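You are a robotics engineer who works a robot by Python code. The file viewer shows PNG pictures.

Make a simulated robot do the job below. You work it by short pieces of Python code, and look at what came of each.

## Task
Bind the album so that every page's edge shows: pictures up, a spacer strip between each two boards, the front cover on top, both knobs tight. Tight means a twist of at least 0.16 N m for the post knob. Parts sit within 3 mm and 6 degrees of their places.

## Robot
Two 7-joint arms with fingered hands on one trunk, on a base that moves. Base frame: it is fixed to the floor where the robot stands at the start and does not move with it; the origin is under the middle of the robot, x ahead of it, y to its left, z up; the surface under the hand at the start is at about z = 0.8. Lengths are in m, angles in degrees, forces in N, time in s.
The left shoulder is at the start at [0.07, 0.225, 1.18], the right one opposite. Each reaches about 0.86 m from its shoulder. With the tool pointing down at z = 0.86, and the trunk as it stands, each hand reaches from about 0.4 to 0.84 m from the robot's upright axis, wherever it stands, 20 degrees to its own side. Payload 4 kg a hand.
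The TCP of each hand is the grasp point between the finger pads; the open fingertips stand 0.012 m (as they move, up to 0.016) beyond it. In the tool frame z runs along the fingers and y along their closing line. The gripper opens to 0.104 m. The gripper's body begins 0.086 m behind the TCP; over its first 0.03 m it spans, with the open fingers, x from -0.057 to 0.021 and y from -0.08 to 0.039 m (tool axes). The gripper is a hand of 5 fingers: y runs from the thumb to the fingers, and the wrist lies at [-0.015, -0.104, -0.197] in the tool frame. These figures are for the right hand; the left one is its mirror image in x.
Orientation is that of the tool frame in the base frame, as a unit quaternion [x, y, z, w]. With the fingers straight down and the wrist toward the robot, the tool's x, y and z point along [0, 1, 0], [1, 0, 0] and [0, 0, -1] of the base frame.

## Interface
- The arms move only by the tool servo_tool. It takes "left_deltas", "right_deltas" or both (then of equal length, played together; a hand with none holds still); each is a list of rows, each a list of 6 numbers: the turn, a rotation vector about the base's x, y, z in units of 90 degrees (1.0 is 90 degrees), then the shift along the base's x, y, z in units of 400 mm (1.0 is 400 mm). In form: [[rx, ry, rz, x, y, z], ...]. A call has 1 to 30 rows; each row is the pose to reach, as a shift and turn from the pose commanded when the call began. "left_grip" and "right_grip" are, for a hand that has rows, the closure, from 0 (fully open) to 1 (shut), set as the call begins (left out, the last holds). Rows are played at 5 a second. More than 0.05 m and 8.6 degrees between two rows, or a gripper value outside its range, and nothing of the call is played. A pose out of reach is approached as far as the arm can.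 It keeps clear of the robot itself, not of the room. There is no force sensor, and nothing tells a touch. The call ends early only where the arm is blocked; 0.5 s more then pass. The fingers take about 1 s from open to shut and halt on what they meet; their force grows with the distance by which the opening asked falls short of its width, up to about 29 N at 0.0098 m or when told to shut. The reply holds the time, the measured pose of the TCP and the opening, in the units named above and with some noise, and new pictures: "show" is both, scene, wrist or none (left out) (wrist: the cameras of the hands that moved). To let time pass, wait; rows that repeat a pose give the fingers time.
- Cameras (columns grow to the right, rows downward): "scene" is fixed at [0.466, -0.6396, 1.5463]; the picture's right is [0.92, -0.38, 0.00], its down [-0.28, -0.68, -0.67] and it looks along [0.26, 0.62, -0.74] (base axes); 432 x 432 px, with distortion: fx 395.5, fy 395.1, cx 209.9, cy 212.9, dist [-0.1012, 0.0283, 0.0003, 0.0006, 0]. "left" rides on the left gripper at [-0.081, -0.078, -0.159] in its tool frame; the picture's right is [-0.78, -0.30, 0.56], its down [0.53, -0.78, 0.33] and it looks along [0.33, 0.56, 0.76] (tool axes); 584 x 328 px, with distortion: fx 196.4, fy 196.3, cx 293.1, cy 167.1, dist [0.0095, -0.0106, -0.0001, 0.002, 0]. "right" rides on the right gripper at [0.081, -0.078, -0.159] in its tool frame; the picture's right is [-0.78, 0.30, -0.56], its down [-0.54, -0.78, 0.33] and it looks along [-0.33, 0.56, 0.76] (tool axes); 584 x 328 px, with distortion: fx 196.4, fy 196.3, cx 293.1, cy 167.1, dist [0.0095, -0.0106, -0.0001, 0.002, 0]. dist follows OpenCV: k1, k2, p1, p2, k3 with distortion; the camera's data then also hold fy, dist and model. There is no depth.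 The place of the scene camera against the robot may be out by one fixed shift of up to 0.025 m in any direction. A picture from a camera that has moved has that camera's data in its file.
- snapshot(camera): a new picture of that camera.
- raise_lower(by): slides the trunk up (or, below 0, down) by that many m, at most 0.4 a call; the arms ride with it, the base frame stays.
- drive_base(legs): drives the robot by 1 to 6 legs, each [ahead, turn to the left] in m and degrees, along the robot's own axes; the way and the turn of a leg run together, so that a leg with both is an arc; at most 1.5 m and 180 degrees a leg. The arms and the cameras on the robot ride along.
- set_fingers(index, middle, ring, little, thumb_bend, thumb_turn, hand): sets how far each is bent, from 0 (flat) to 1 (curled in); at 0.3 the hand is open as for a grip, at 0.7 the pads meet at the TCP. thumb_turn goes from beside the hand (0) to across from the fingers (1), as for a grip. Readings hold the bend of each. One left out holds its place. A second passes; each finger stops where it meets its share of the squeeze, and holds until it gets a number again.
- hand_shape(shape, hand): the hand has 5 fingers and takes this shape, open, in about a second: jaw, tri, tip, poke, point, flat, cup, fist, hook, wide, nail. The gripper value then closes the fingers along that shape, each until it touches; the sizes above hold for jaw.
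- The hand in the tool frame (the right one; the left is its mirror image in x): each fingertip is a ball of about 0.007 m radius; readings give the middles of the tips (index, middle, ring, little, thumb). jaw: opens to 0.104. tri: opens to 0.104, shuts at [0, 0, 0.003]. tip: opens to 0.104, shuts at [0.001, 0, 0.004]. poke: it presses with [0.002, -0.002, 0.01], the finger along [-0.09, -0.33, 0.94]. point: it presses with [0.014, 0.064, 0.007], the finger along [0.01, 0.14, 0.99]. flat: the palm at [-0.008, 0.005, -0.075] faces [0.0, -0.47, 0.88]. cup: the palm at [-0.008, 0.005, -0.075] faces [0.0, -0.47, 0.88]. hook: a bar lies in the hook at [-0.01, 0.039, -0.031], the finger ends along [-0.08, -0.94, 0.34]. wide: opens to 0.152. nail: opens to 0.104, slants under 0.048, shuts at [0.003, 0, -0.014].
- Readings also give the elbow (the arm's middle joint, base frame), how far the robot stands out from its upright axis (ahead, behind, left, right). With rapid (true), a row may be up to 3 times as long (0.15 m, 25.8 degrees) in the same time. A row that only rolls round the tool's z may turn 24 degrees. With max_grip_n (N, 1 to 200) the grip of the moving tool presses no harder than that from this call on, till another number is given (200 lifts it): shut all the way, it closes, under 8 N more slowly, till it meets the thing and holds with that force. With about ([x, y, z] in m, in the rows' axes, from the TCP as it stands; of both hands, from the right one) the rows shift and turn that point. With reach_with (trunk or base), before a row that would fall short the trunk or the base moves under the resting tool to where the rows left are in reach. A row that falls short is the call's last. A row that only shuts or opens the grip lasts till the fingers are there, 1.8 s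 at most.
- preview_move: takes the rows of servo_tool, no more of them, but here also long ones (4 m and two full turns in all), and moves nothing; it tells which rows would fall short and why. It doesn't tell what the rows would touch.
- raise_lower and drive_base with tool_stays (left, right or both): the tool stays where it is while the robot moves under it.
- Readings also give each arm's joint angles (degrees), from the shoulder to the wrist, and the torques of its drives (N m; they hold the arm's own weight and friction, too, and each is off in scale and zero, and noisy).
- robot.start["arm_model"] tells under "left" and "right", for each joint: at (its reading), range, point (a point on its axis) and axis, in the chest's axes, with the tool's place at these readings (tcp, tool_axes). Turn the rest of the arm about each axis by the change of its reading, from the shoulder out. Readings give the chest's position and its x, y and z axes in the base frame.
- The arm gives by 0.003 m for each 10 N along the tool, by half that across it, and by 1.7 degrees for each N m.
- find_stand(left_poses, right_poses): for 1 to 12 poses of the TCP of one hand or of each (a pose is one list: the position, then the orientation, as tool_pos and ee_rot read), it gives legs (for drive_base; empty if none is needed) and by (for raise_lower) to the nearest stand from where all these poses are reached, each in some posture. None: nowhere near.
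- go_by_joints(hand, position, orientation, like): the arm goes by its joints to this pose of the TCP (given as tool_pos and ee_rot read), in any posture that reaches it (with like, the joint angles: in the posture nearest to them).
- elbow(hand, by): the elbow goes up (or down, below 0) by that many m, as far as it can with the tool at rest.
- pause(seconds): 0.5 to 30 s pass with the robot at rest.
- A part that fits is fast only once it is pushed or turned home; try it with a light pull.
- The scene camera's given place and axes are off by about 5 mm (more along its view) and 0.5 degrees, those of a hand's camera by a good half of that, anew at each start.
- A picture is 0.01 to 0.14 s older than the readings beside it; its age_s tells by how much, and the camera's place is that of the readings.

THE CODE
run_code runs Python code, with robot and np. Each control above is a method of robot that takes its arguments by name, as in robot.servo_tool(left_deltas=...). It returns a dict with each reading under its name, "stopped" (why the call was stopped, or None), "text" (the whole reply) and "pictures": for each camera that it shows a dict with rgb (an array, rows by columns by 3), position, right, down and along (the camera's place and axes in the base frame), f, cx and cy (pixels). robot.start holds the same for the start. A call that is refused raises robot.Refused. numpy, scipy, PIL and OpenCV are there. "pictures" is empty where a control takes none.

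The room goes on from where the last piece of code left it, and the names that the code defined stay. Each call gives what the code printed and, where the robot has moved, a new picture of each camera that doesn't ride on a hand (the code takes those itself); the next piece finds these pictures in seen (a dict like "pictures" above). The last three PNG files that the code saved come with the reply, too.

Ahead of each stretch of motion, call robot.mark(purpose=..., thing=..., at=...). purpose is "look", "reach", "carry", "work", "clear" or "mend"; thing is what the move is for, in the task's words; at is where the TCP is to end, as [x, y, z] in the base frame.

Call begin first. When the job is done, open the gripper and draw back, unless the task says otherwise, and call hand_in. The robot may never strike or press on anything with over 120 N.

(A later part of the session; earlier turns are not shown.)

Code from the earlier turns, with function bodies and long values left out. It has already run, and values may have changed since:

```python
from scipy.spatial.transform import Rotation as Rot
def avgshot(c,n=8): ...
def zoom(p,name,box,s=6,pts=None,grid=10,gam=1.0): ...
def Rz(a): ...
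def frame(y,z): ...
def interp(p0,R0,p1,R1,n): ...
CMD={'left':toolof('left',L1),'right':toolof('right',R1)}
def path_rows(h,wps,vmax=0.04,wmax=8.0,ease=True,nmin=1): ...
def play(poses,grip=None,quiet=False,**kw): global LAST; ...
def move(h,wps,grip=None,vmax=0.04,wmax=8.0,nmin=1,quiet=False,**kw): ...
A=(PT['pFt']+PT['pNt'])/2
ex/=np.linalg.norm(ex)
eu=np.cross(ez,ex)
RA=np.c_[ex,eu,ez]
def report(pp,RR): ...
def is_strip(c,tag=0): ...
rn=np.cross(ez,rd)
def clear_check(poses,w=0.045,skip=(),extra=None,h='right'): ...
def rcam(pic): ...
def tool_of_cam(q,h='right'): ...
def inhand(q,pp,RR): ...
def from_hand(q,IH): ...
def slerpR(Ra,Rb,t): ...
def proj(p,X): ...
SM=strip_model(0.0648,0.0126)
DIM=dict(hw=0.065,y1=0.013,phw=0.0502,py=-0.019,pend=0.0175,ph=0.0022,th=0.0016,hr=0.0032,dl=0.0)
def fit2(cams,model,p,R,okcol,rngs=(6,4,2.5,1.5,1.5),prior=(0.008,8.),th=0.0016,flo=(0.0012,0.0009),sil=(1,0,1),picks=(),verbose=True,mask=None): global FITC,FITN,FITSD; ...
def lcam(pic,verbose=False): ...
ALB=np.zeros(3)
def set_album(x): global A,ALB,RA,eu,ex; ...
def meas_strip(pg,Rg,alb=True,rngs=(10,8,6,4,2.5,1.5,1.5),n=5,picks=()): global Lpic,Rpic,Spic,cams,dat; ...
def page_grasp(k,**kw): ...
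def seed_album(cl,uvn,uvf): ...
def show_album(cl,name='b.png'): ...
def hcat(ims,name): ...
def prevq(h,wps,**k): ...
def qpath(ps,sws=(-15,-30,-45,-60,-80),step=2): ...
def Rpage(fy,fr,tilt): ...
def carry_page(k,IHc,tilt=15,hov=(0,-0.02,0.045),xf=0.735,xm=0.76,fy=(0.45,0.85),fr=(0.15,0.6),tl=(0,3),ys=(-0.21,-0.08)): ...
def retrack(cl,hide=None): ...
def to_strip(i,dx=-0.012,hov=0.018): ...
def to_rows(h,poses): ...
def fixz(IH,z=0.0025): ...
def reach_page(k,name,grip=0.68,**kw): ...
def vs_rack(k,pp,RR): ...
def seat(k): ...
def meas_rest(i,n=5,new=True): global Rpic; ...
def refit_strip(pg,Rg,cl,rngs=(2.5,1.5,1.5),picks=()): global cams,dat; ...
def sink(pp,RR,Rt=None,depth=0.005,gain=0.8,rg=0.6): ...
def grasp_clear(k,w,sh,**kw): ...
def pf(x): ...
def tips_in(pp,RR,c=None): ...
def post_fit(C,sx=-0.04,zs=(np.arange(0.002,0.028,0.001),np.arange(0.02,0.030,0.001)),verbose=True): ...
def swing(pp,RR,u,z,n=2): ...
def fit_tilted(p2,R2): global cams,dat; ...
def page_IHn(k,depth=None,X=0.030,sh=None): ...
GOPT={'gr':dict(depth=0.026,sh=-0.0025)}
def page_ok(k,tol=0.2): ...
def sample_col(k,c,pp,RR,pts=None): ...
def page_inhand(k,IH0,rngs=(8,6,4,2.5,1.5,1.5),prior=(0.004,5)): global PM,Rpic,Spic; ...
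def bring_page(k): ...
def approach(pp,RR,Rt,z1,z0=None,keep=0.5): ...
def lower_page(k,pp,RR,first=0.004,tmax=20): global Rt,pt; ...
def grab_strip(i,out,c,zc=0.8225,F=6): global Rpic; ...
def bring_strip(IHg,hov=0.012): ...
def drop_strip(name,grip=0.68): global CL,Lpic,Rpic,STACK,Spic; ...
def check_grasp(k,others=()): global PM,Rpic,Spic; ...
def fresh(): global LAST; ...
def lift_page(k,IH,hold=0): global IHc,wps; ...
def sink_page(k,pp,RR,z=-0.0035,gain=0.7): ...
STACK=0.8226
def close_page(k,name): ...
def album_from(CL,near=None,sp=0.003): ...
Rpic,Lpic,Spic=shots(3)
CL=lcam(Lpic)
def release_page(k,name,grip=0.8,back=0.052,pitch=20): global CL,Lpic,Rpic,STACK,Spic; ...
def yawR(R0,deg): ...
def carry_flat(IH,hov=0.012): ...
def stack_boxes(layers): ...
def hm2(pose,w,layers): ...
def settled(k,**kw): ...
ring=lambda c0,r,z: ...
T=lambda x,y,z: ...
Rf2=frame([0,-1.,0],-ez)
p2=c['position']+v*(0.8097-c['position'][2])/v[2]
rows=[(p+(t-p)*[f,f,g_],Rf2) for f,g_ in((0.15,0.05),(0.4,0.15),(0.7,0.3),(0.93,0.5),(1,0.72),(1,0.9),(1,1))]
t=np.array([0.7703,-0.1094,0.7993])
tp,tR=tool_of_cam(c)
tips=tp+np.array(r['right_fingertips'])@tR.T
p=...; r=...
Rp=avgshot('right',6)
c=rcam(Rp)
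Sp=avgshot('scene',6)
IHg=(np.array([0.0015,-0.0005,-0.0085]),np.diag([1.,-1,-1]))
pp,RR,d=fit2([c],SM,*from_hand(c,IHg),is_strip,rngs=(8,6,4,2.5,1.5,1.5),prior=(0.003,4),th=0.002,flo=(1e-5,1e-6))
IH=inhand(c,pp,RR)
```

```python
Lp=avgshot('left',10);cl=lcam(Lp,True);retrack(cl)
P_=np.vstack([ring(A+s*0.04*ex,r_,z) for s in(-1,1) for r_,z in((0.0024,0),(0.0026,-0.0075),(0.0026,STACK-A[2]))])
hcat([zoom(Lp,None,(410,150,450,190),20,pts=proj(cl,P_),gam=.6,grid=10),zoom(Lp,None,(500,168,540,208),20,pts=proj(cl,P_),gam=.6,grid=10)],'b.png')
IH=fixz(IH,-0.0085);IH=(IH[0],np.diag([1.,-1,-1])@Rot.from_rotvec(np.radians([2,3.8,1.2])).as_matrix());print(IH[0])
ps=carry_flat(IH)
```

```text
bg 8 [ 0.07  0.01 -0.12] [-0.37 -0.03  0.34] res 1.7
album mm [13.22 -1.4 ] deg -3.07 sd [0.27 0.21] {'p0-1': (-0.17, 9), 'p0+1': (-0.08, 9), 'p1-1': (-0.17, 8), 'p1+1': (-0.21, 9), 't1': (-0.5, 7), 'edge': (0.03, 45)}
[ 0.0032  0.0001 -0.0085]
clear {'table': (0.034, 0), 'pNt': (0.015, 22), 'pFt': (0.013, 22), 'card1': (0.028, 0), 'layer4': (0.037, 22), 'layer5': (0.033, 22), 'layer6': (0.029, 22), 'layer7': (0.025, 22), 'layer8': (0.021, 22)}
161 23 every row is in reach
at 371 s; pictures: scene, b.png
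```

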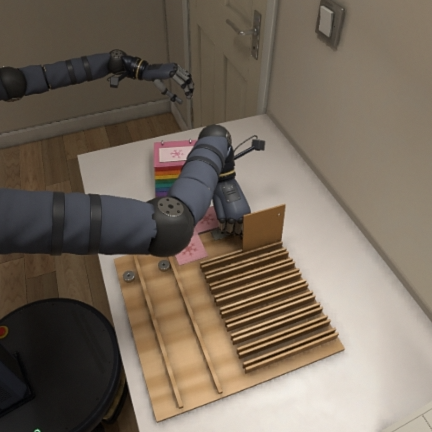

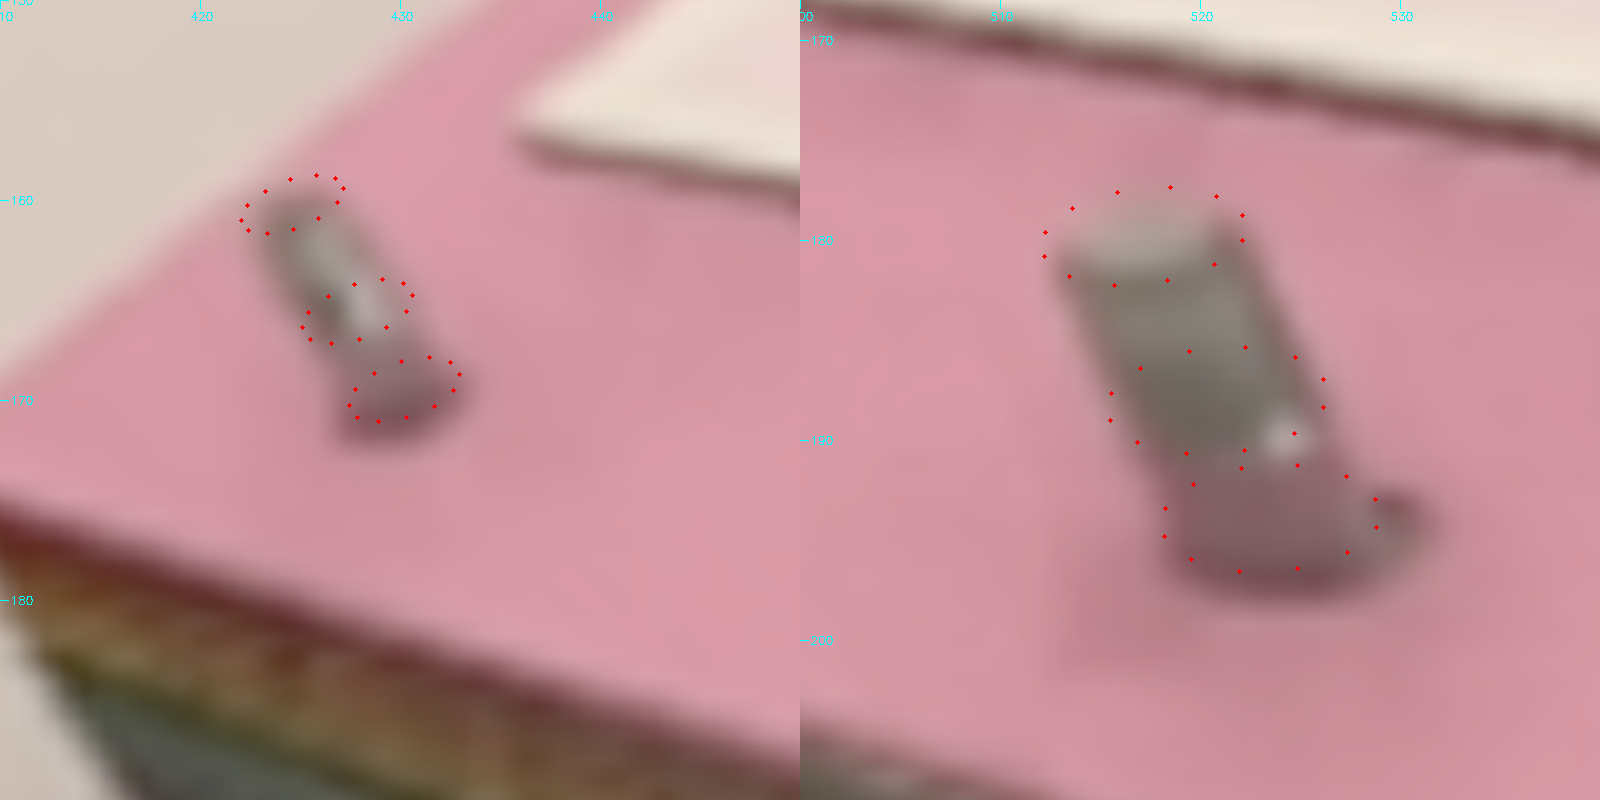

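```python
set_album(ALB+[-0.00035,0.00015,0])
r=play({'right':ps});print(r['right_fingertips'],r['right_grip_width'])
pp,RR=meas_strip(A+[0,0,0.012],RA,alb=False)
```

```text
t 375.8 stopped=None
 right p=[0.7431 0.2383 0.8504] dp=[-1.1  0.2 -0.5] dR=[-0.12  0.12  0.05] w=0.0205 q=[78.9, 5.0, -97.3, 54.5, 99.4, -39.6, -15.2] elbow=[0.5794, -0.137, 1.1158]
[[0.004, 0.0175, -0.0122], [-0.0087, -0.0029, -0.057], [-0.0245, -0.0059, -0.0628], [-0.0361, -0.0067, -0.0691], [0.0014, -0.0191, -0.0142]] 0.0205
fit n [98, 112, 46] inl [76, 97, 39] sd mm [0.24 0.38 0.32] deg [0.48 0.22 0.16] rcam [ 0.2 -0.6  0.4]
near hole [ 0.03 -1.16 10.69] far hole [ 0.03 -1.1  10.57] rot deg (about ex,u,z) [-0.63  0.08  0.05]
at 376 s; pictures: scene, a.png
```

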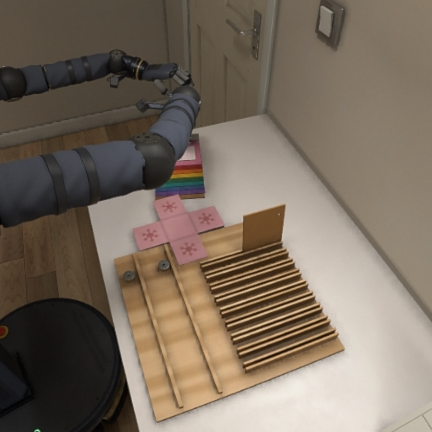

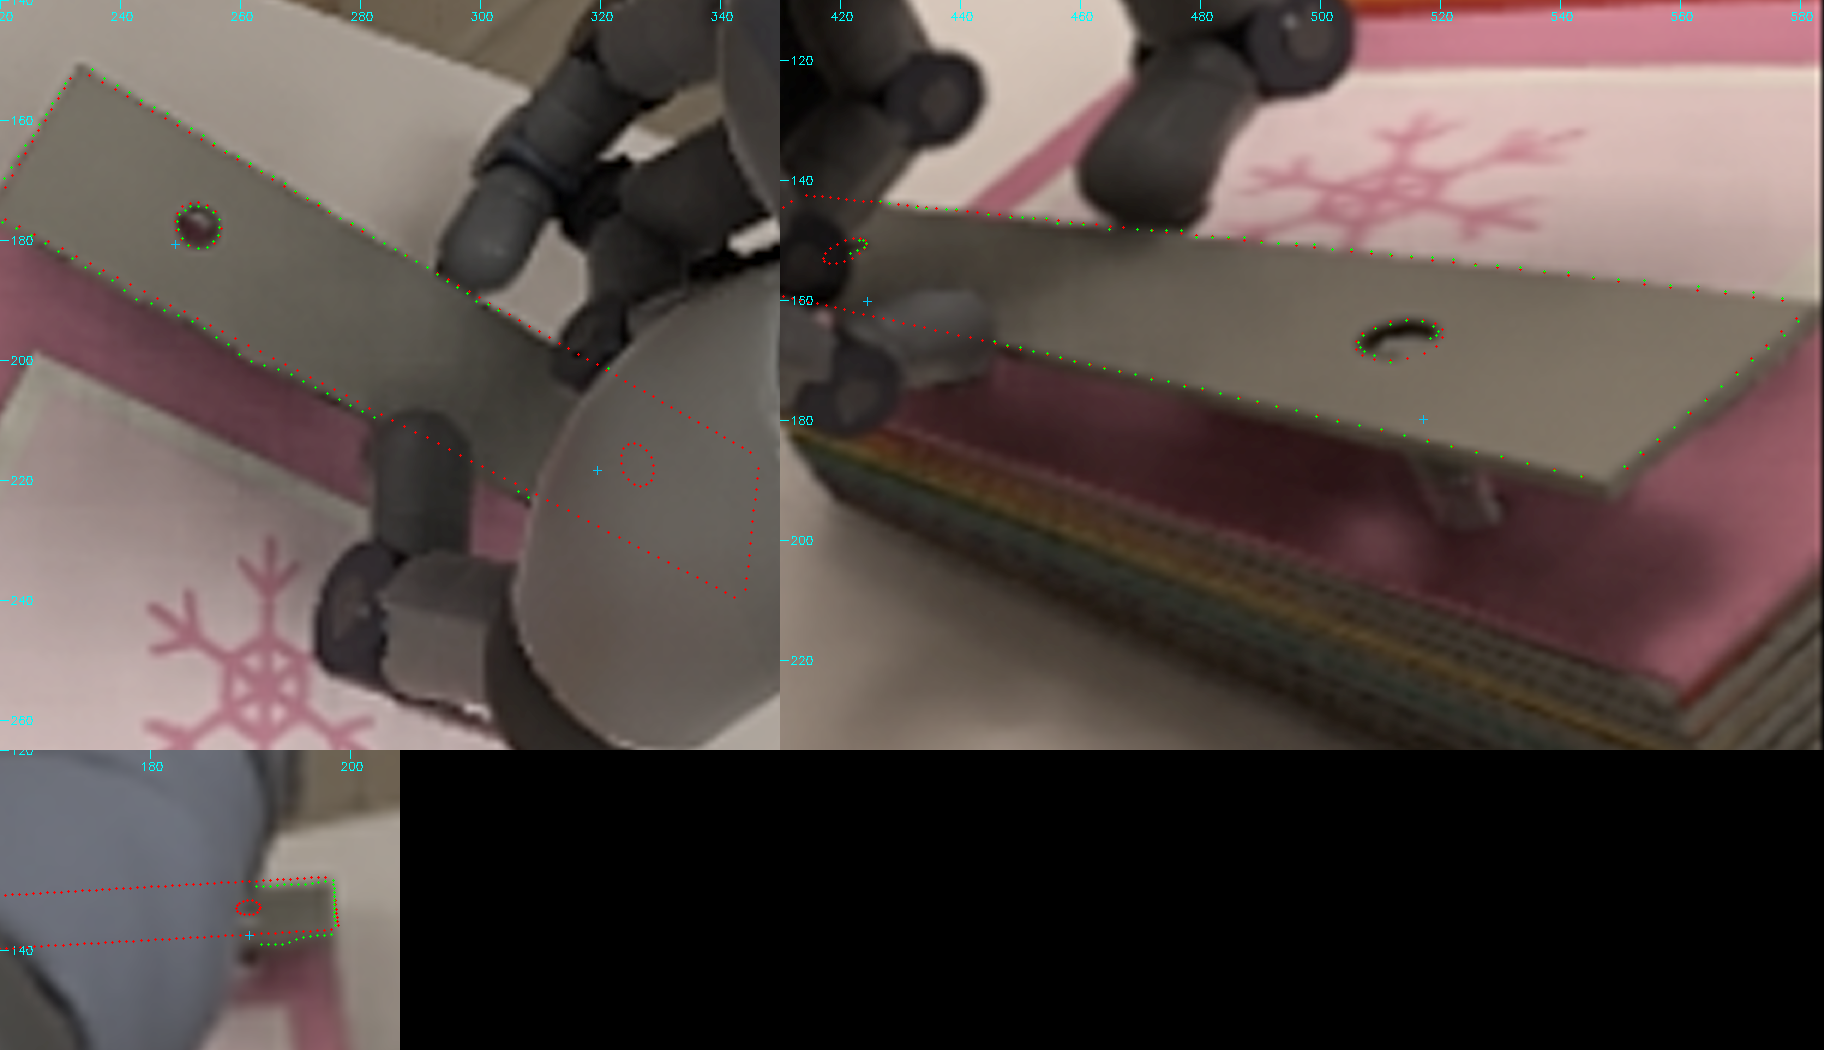

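```python
p,R=CMD['right'];t=p+0.0006*eu-0.0003*ex-[0,0,0.007]
r=play({'right':[(p+0.0006*eu-0.0003*ex-[0,0,0.0035],R),(t,R)]});print(r['right_fingertips'])
pp,RR=meas_strip(A+[0,0,0.0035],RA,alb=False)
```

```text
t 376.4 stopped=None
 right p=[0.7442 0.2396 0.8431] dp=[ 0.1  0.9 -0.8] dR=[-0.01  0.1  -0.06] w=0.0205 q=[78.1, 4.4, -97.2, 53.5, 99.2, -39.2, -15.9] elbow=[0.5755, -0.1329, 1.1103]
[[0.004, 0.0175, -0.0122], [-0.0087, -0.0029, -0.057], [-0.0245, -0.0059, -0.0628], [-0.0361, -0.0067, -0.0691], [0.0014, -0.0191, -0.0142]]
fit n [102, 107, 49] inl [65, 90, 44] sd mm [0.24 0.37 0.34] deg [0.52 0.24 0.15] rcam [-0.9 -0.4  0.2]
near hole [-0.57  0.15  3.55] far hole [-0.57 -0.13  3.44] rot deg (about ex,u,z) [-0.87  0.08 -0.2 ]
at 376 s; pictures: scene, a.png
```

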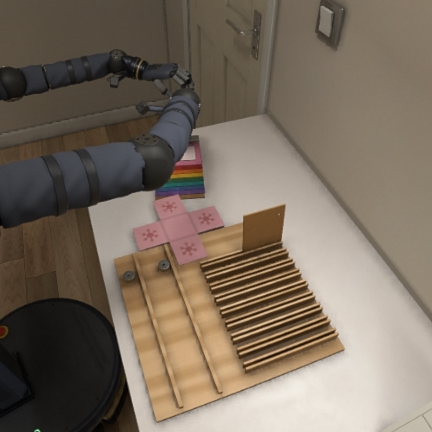

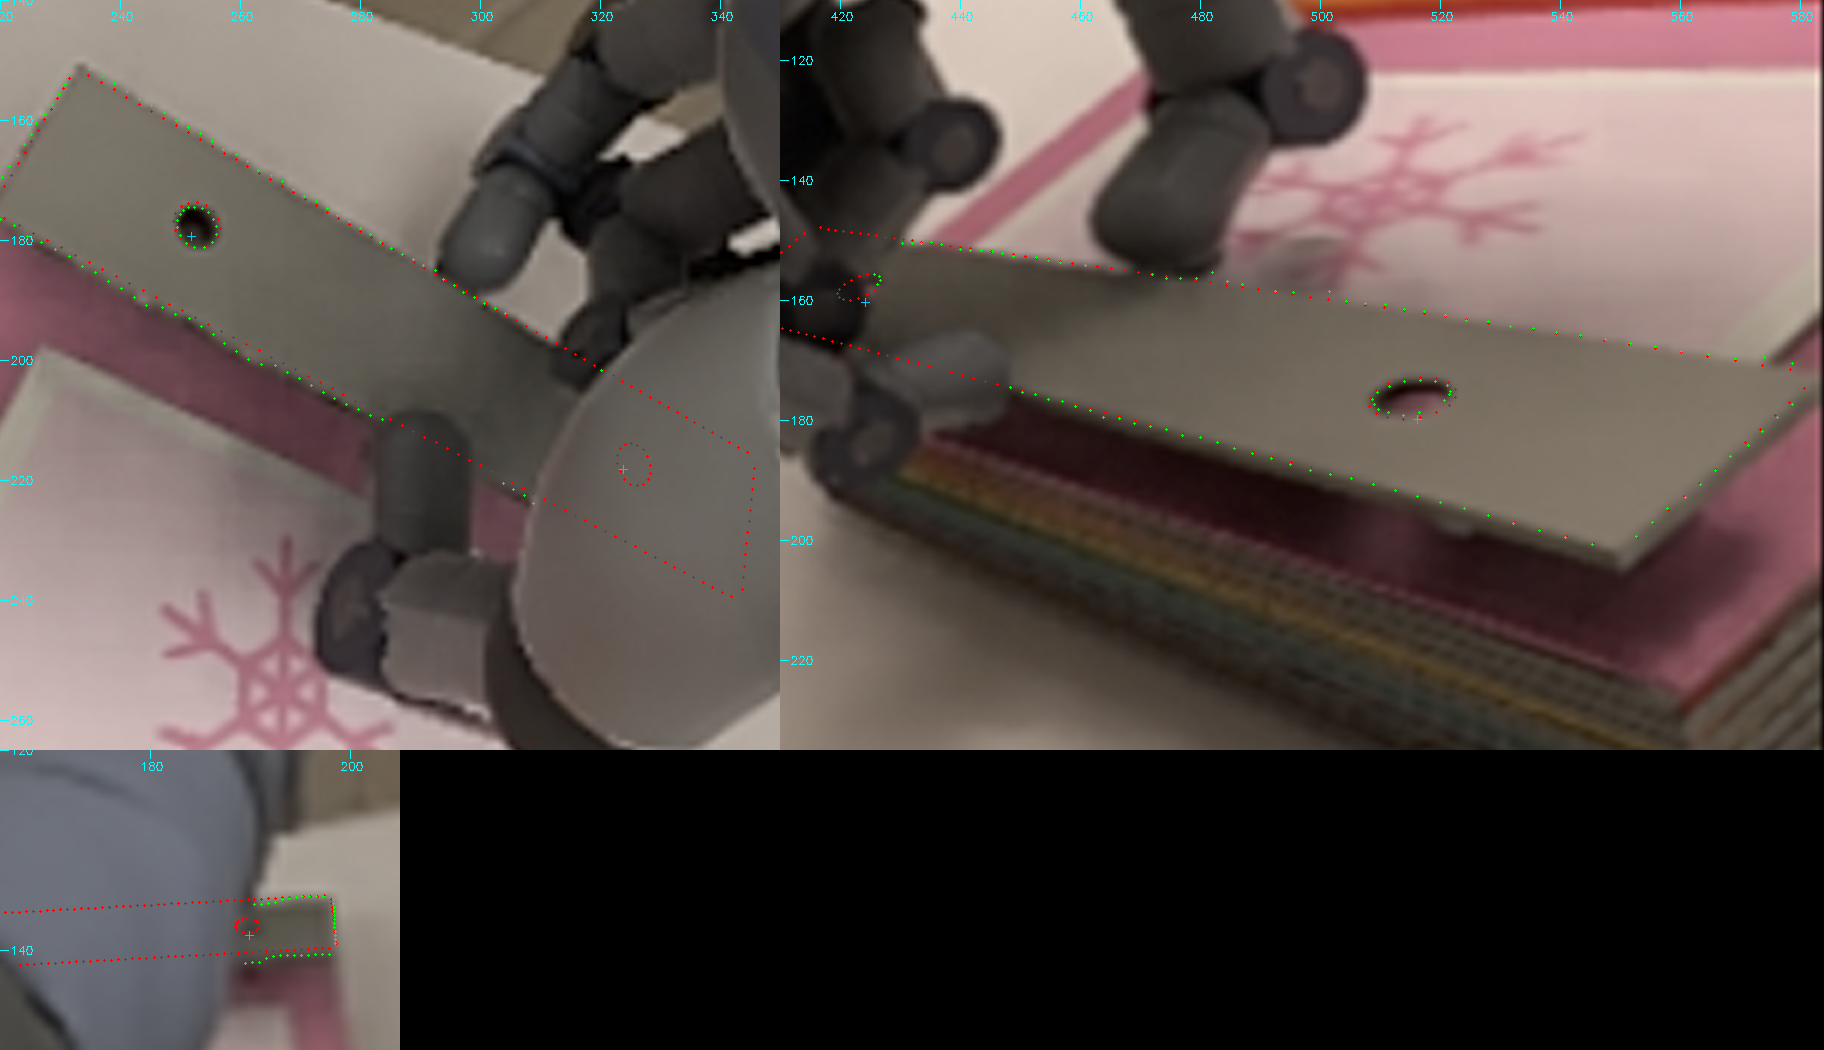

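```python
p,R=CMD['right'];sh=0.0003*ex-0.0002*eu
r=play({'right':[(p+sh-[0,0,z],R) for z in(0.0025,0.005,0.0075)]});print(r['right_fingertips'])
pp,RR=meas_strip(A+[0,0,-0.004],RA,alb=False)
```

```text
t 377.4 stopped=None
 right p=[0.7444 0.2385 0.8362] dp=[ 0.1  0.1 -0.2] dR=[-0.01  0.1  -0.06] w=0.0205 q=[77.2, 4.2, -97.0, 52.6, 99.1, -38.9, -16.7] elbow=[0.5769, -0.1307, 1.1066]
[[0.004, 0.0175, -0.0122], [-0.0087, -0.0029, -0.057], [-0.0245, -0.0059, -0.0628], [-0.0361, -0.0067, -0.0691], [0.0014, -0.0191, -0.0142]]
fit n [99, 111, 47] inl [95, 101, 39] sd mm [0.23 0.36 0.34] deg [0.52 0.23 0.15] rcam [-0.7 -0.4 -0. ]
near hole [ 0.61 -0.29 -3.77] far hole [ 0.61 -0.56 -4.09] rot deg (about ex,u,z) [-1.1   0.23 -0.19]
at 377 s; pictures: scene, a.png
```

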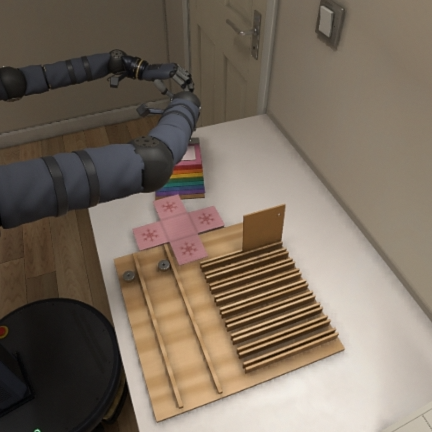

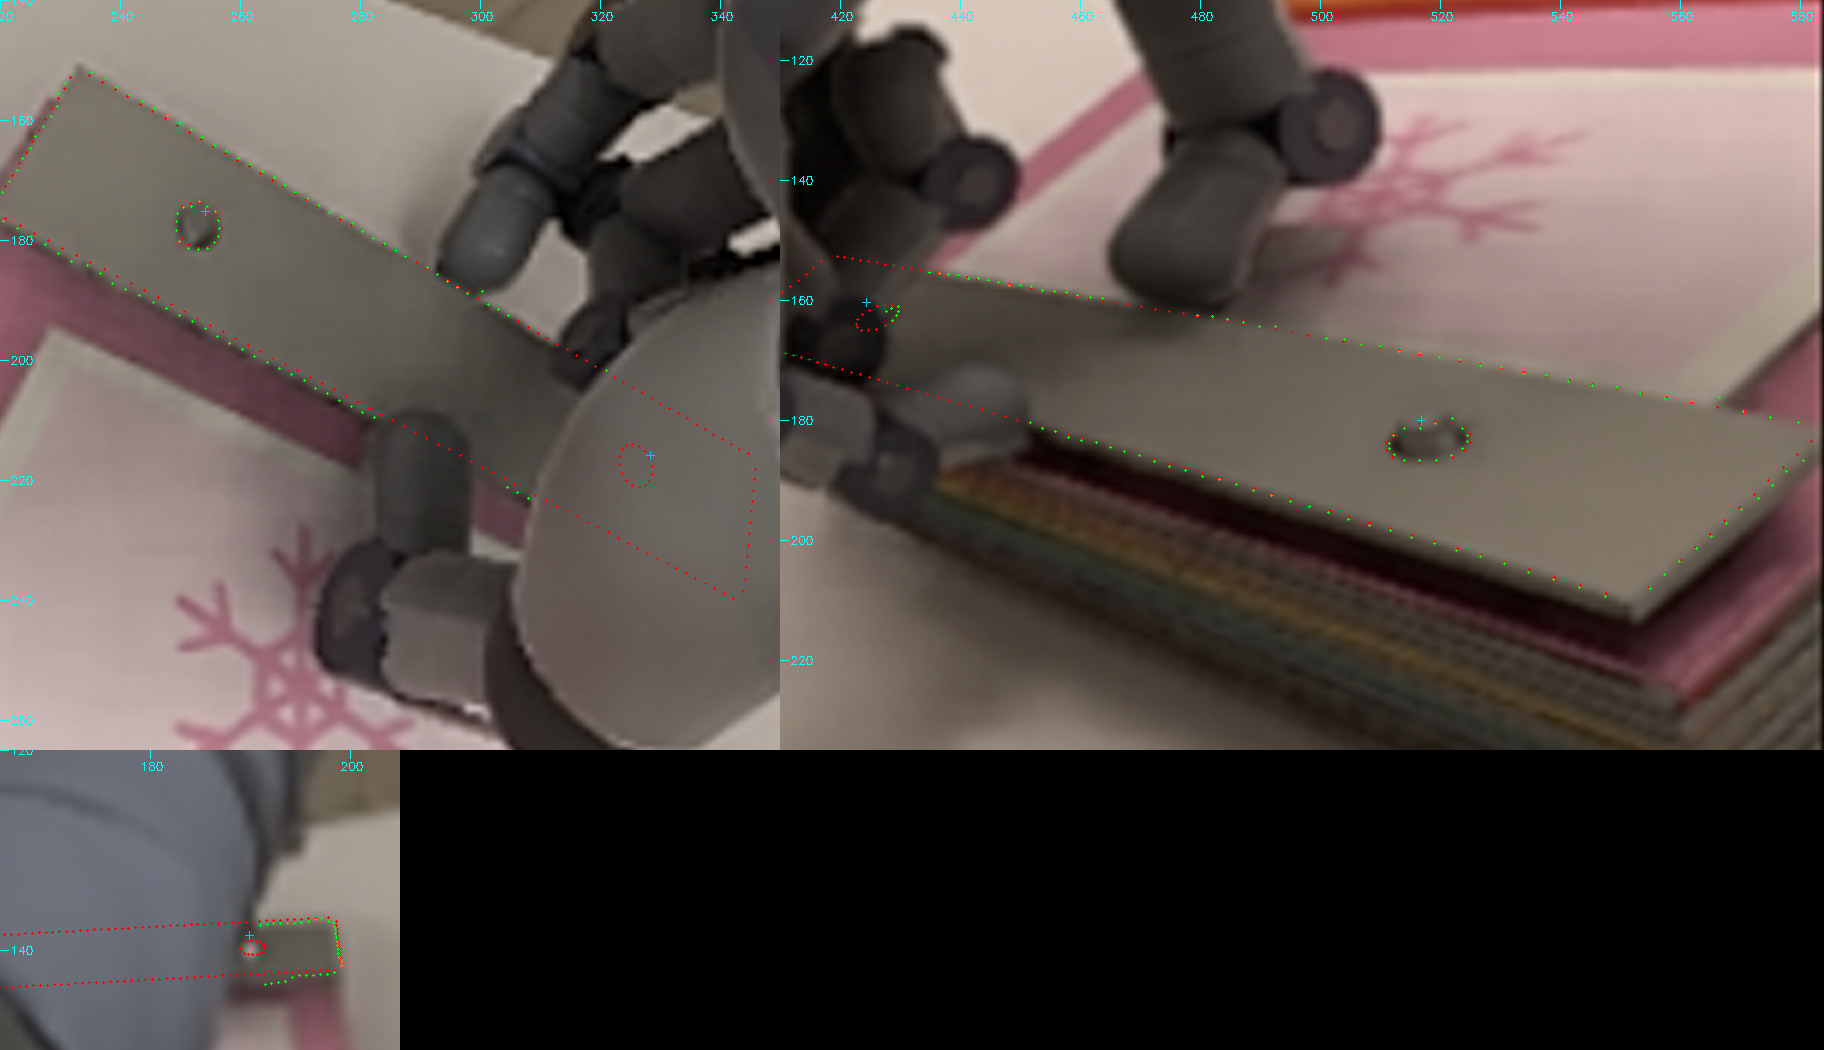

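```python
p,R=CMD['right'];sh=-0.0006*ex+0.0003*eu
r=play({'right':[(p+sh-[0,0,z],R) for z in(0.0005,0.0022,0.004)]});print(r['right_fingertips'],r['right_joint torques'])
pp,RR=meas_strip(A+[0,0,-0.0075],RA,alb=False)
```

```text
t 378.5 stopped=None
 right p=[0.7448 0.2385 0.8321] dp=[ 1.  -0.4 -0.3] dR=[-0.01  0.1  -0.06] w=0.0205 q=[76.8, 3.9, -96.8, 51.9, 99.1, -38.8, -17.3] elbow=[0.5734, -0.1289, 1.1056]
[[0.004, 0.0175, -0.0122], [-0.0087, -0.0029, -0.057], [-0.0245, -0.0059, -0.0628], [-0.0361, -0.0067, -0.0691], [0.0014, -0.0191, -0.0142]] [19.76, -1.72, 6.64, 0.02, 0.17, 0.64, -0.03]
fit n [97, 97, 44] inl [90, 73, 38] sd mm [0.23 0.4  0.36] deg [0.56 0.26 0.19] rcam [-0.2 -0.4  0.3]
near hole [-0.09  0.72 -6.29] far hole [-0.1   0.64 -7.6 ] rot deg (about ex,u,z) [-0.98  0.94 -0.05]
at 378 s; pictures: scene, a.png
```

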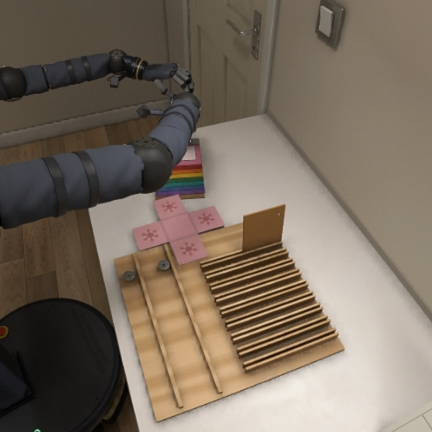

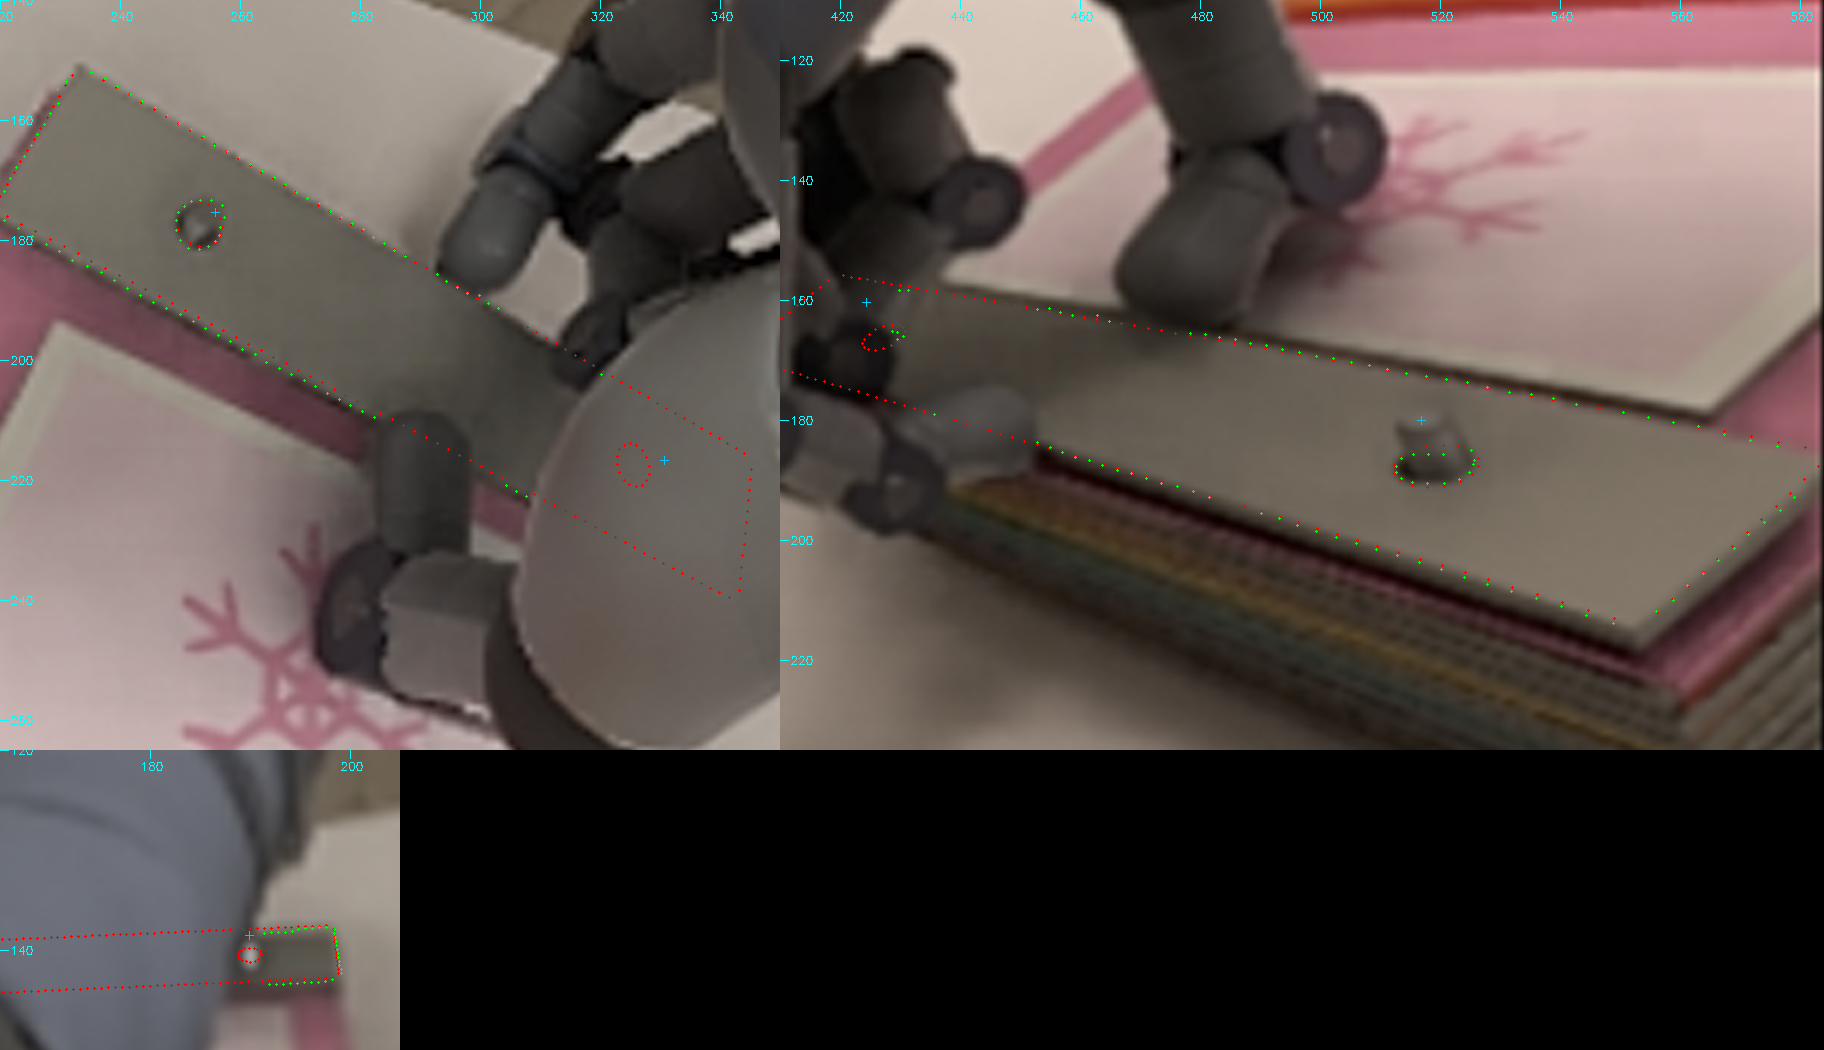

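```python
p,R=CMD['right'];sh=-0.0003*ex-0.0003*eu
r=play({'right':[(p+sh-[0,0,0.0018],R)]});print(r['right_fingertips'],r['right_joint torques'])
pp,RR=meas_strip(A+[0,0,-0.009],RA,alb=False)
```

```text
t 379.1 stopped=None
 right p=[0.7448 0.2383 0.8306] dp=[ 1.3 -0.4 -0. ] dR=[-0.01  0.1  -0.06] w=0.0206 q=[76.6, 3.9, -96.8, 51.9, 99.0, -38.7, -17.4] elbow=[0.5736, -0.1283, 1.1036]
[[0.004, 0.0175, -0.0122], [-0.0087, -0.0029, -0.057], [-0.0245, -0.0059, -0.0628], [-0.0361, -0.0067, -0.0691], [0.0014, -0.0191, -0.0142]] [20.32, -0.85, 6.25, 0.48, 0.1, 0.45, -0.01]
fit n [94, 92, 49] inl [89, 72, 37] sd mm [0.23 0.41 0.39] deg [0.59 0.3  0.19] rcam [0.6 0.3 0. ]
near hole [-0.09  0.31 -7.78] far hole [-0.09 -0.09 -8.47] rot deg (about ex,u,z) [-1.82  0.5  -0.28]
at 379 s; pictures: scene, a.png
```

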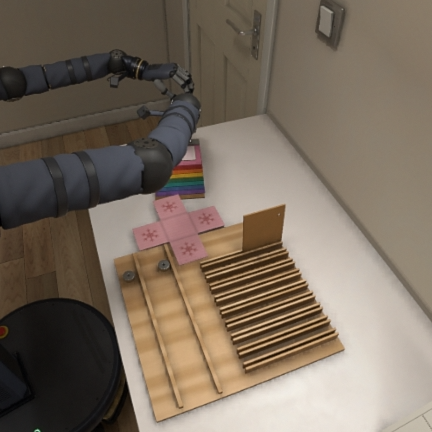

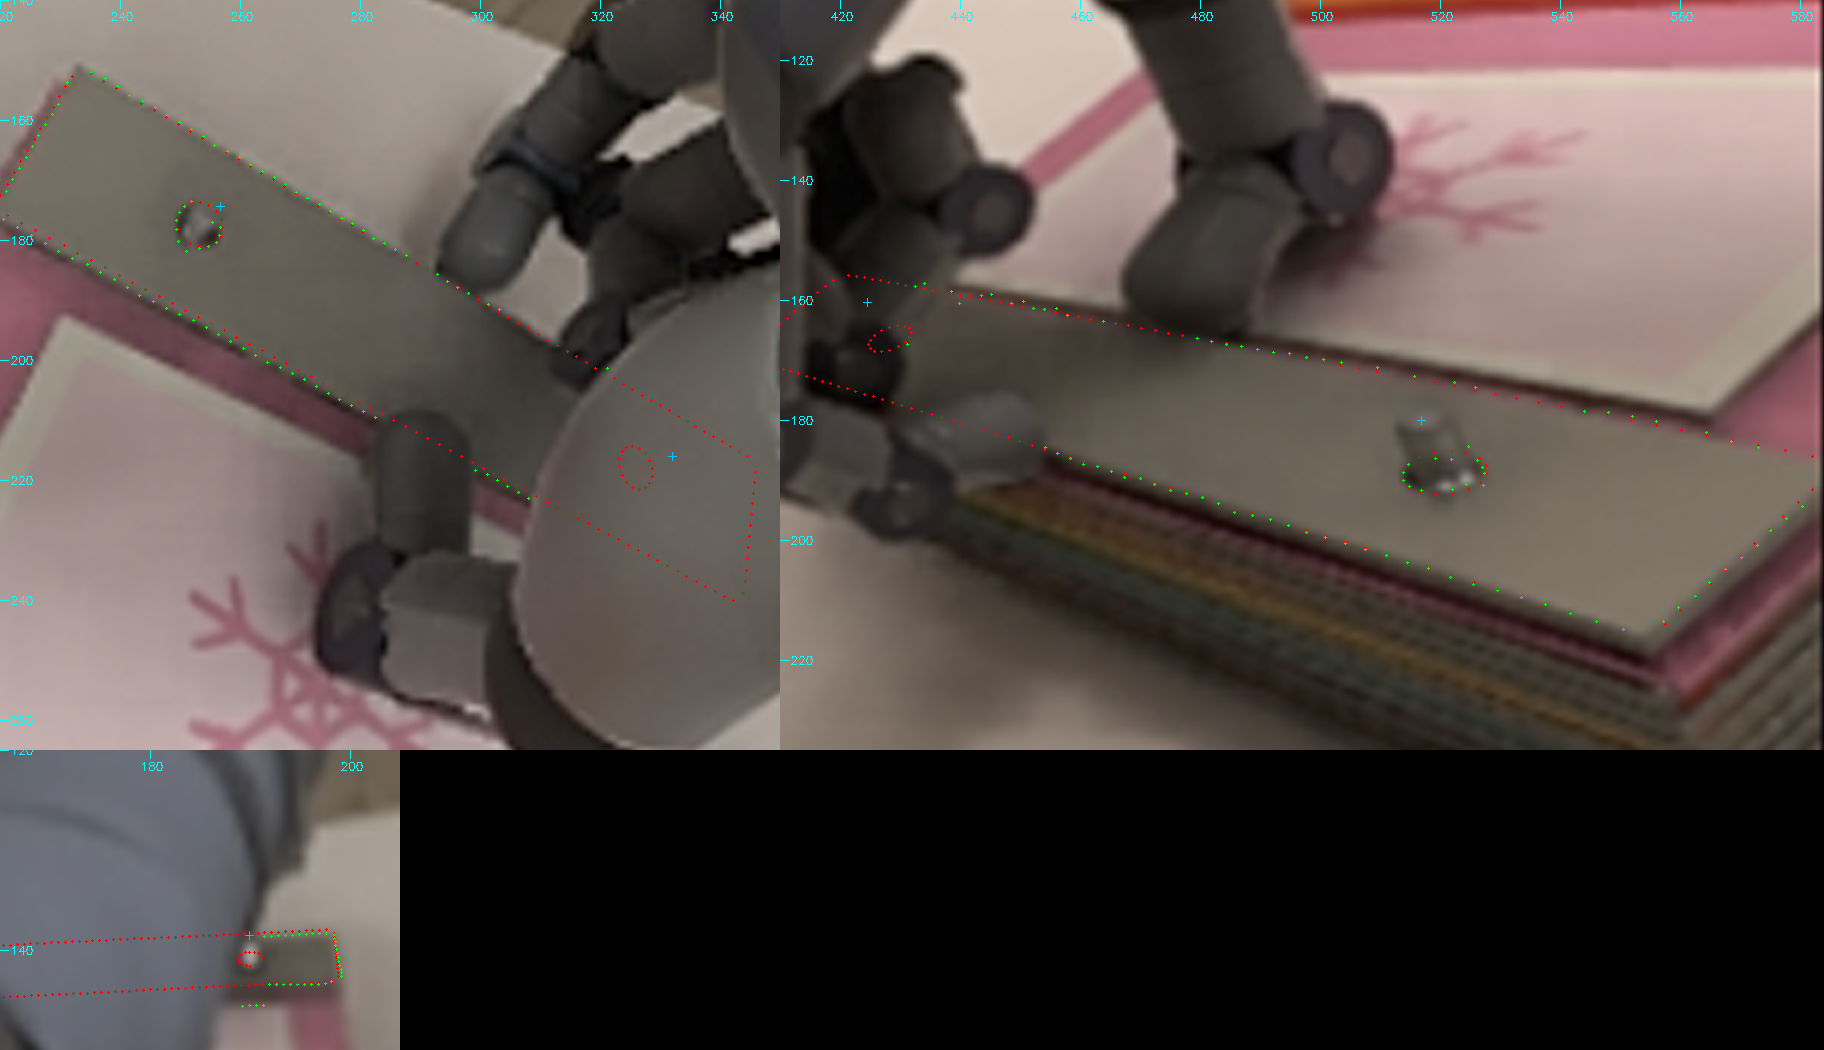

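```python
drop_strip('spacer strip 9',grip=0.69)
pp,RR,d=fit2([rcam(Rpic),CL],SM,np.r_[A[:2],STACK],RA,is_strip,rngs=(3,2,1.5),prior=(0.002,1.5),th=0.002,flo=(0.001,0.0007));report(pp,RR);print(pp[2],STACK)
print(DIM)
```

```text
t 380.4 stopped=None
 right p=[0.7449 0.2381 0.8307] dp=[ 1.4 -0.6  0.1] dR=[-0.01  0.1  -0.06] w=0.0334 q=[76.6, 3.9, -96.8, 51.9, 99.0, -38.7, -17.3] elbow=[0.5736, -0.1283, 1.1036]
fit n [103, 82] inl [98, 77] sd mm [0.23 0.36 0.36] deg [0.6  0.29 0.13] rcam [ 0.6 -0.2  0. ]
near hole [ -0.27   0.38 -10.18] far hole [ -0.27   0.63 -10.37] rot deg (about ex,u,z) [-1.44  0.14  0.18]
0.8373471237361858 0.8369
{'hw': 0.06458373147145473, 'y1': 0.012933525642533746, 'phw': 0.05034574578807731, 'py': -0.0188433141374961, 'pend': 0.01722904977788806, 'ph': 0.0023302715384501656, 'th': 0.001640941791466644, 'hr': 0.003255089244921549, 'dl': 4.654741873015227e-05}
at 380 s; pictures: scene, a.png
```

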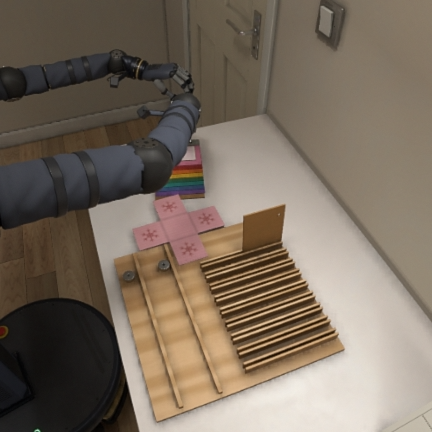

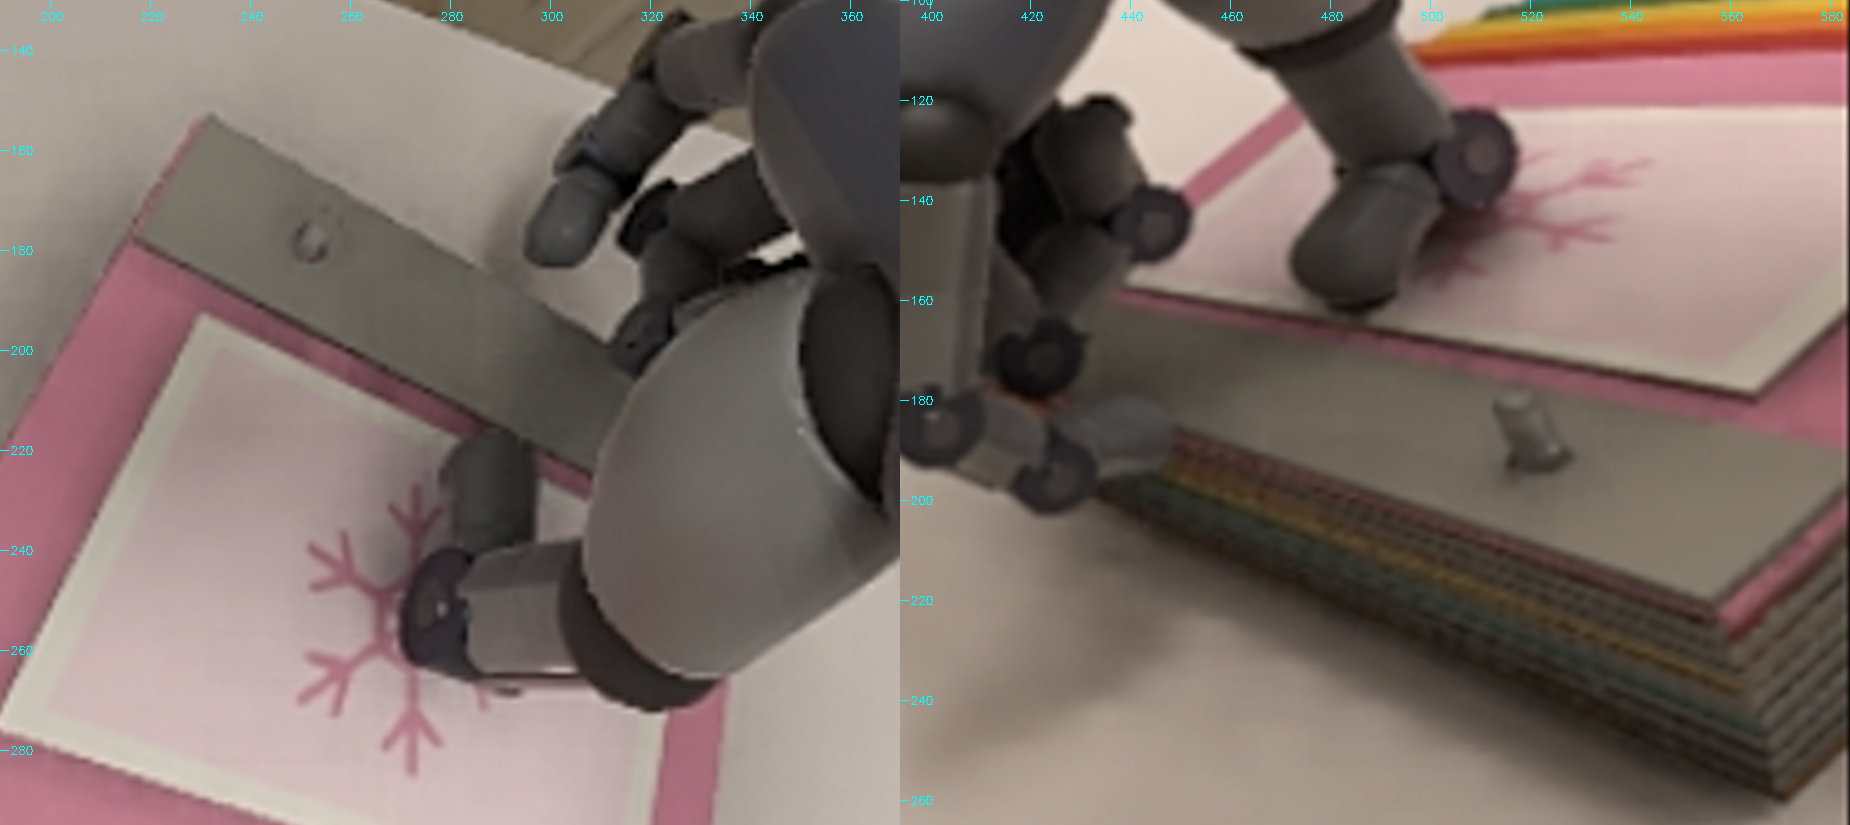

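```python
GOPT['cov']={'depth':0.0135}
g,Rg=page_grasp('cov');p,R=CMD['right'];ap=Rg[:,2]-rn*(Rg[:,2]@rn);print(g,ap)
Rm=frame([1,0,0.0],[0.45,0,-0.9])
wa=[(p+[0,0,0.025],R),(p+[-0.008,-0.04,0.06],slerpR(R,Rm,1/6)),(np.array([0.70,0.05,0.965]),Rm)]
wb=[(np.array([0.70,-0.085,0.975]),slerpR(Rm,Rg,0.7)),(g-0.05*ap+[0,0,0.025],Rg),(g-0.02*ap+[0,0,0.005],Rg),(g,Rg)]
print(prevq('right',wa+wb));ps=path_rows('right',wa+wb);clear_check(ps[4:12],0.104);clear_check(ps[4:-3],0.033);clear_check(ps[-3:],0.033)
qpath(ps[10:],step=3)
```

```text
[ 0.7615 -0.172   0.9026] [ 0.9328 -0.0368 -0.3246]
(True, 25, 'every row is in reach')
clear {}
clear {'cov': (0.033, 17)}
clear {'cov': (0.008, 1), 'slots': (0.033, 2)}
1 -15: [23, 2, -36, 120, -30, -90, 38] | -30: [31, 12, -45, 120, -23, -96, 50] | -45: [41, 20, -55, 120, -14, -101, 63] | -60: [53, 26, -68, 120, -4, -103, 76] | -80: [72, 29, -88, 120, 9, -102, 95]
4 -15: [15, 6, -36, 124, -45, -86, 61] | -30: [24, 16, -46, 124, -38, -95, 71] | -45: [35, 24, -57, 124, -30, -103, 82] | -60: [48, 30, -71, 124, -21, -109, 95] | -80: [67, 33, -91, 124, -5, -113, 114]
7 -15: [11, 9, -36, 124, -58, -87, 85] | -30: [20, 18, -46, 124, -52, -98, 93] | -45: [31, 26, -58, 124, -43, -108, 102]
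10 -15: [9, 10, -34, 121, -67, -91, 108] | -30: [17, 20, -44, 121, -60, -103, 114] | -45: [28, 28, -56, 121, -51, -114, 122]
13 -15: [7, 10, -27, 113, -69, -94, 134] | -30: [14, 21, -37, 113, -61, -105, 139]
15 -15: [11, 9, -24, 101, -68, -88, 142] | -30: [16, 19, -35, 101, -59, -99, 147] | -45: [24, 27, -48, 101, -48, -108, 154]
at 380 s; pictures: scene
```

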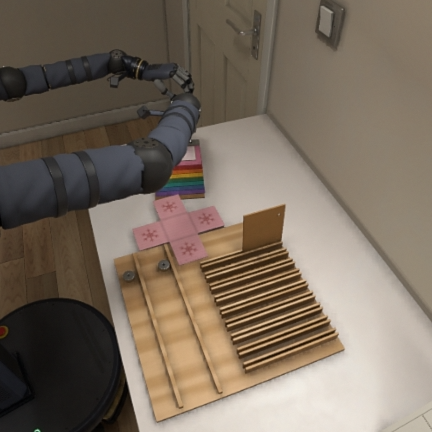

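```python
robot.mark(purpose='reach',thing='front cover',at=g.tolist())
r=move('right',wa)
r=robot.hand_shape(shape='jaw',hand='right');LAST=r
ps=path_rows('right',wb);ps=ps[:-2]+interp(*ps[-3],*ps[-1],4)
r=play({'right':ps},{'right':0.68})
p2,R2=check_grasp('cov')
```

```text
t 383.1 stopped=None
 right p=[0.7011 0.0482 0.9665] dp=[ 1.1 -1.8  1.5] dR=[ 0.35 -0.25 -0.08] w=0.0319 q=[85.3, 28.1, -102.1, 120.3, 17.8, -98.9, 106.4] elbow=[0.5808, -0.2666, 1.1523]
t 389.4 stopped=None
 right p=[ 0.7614 -0.1732  0.9027] dp=[-0.1 -1.2  0.1] dR=[-0.02 -0.13 -0.02] w=0.0336 q=[12.5, 12.8, -28.0, 100.5, -64.9, -92.1, 143.7] elbow=[0.3591, -0.237, 0.8696]
fit n [91, 76] inl [86, 60] sd mm [0.56 0.44 0.45] deg [0.32 0.29 0.25] rcam [0.1 0.  0. ]
cov vs map [ 4.1 -2.1  0.5] [-4.5 -0.8  0.7]
 tips (up, from free end, off face) [[37.9, 13.3, -26.1], [22.5, 6.6, -28.0], [8.6, -2.3, -29.7], [-1.6, -18.7, -29.7], [27.4, 14.1, 21.3]]
at 389 s; pictures: scene, a.png
```

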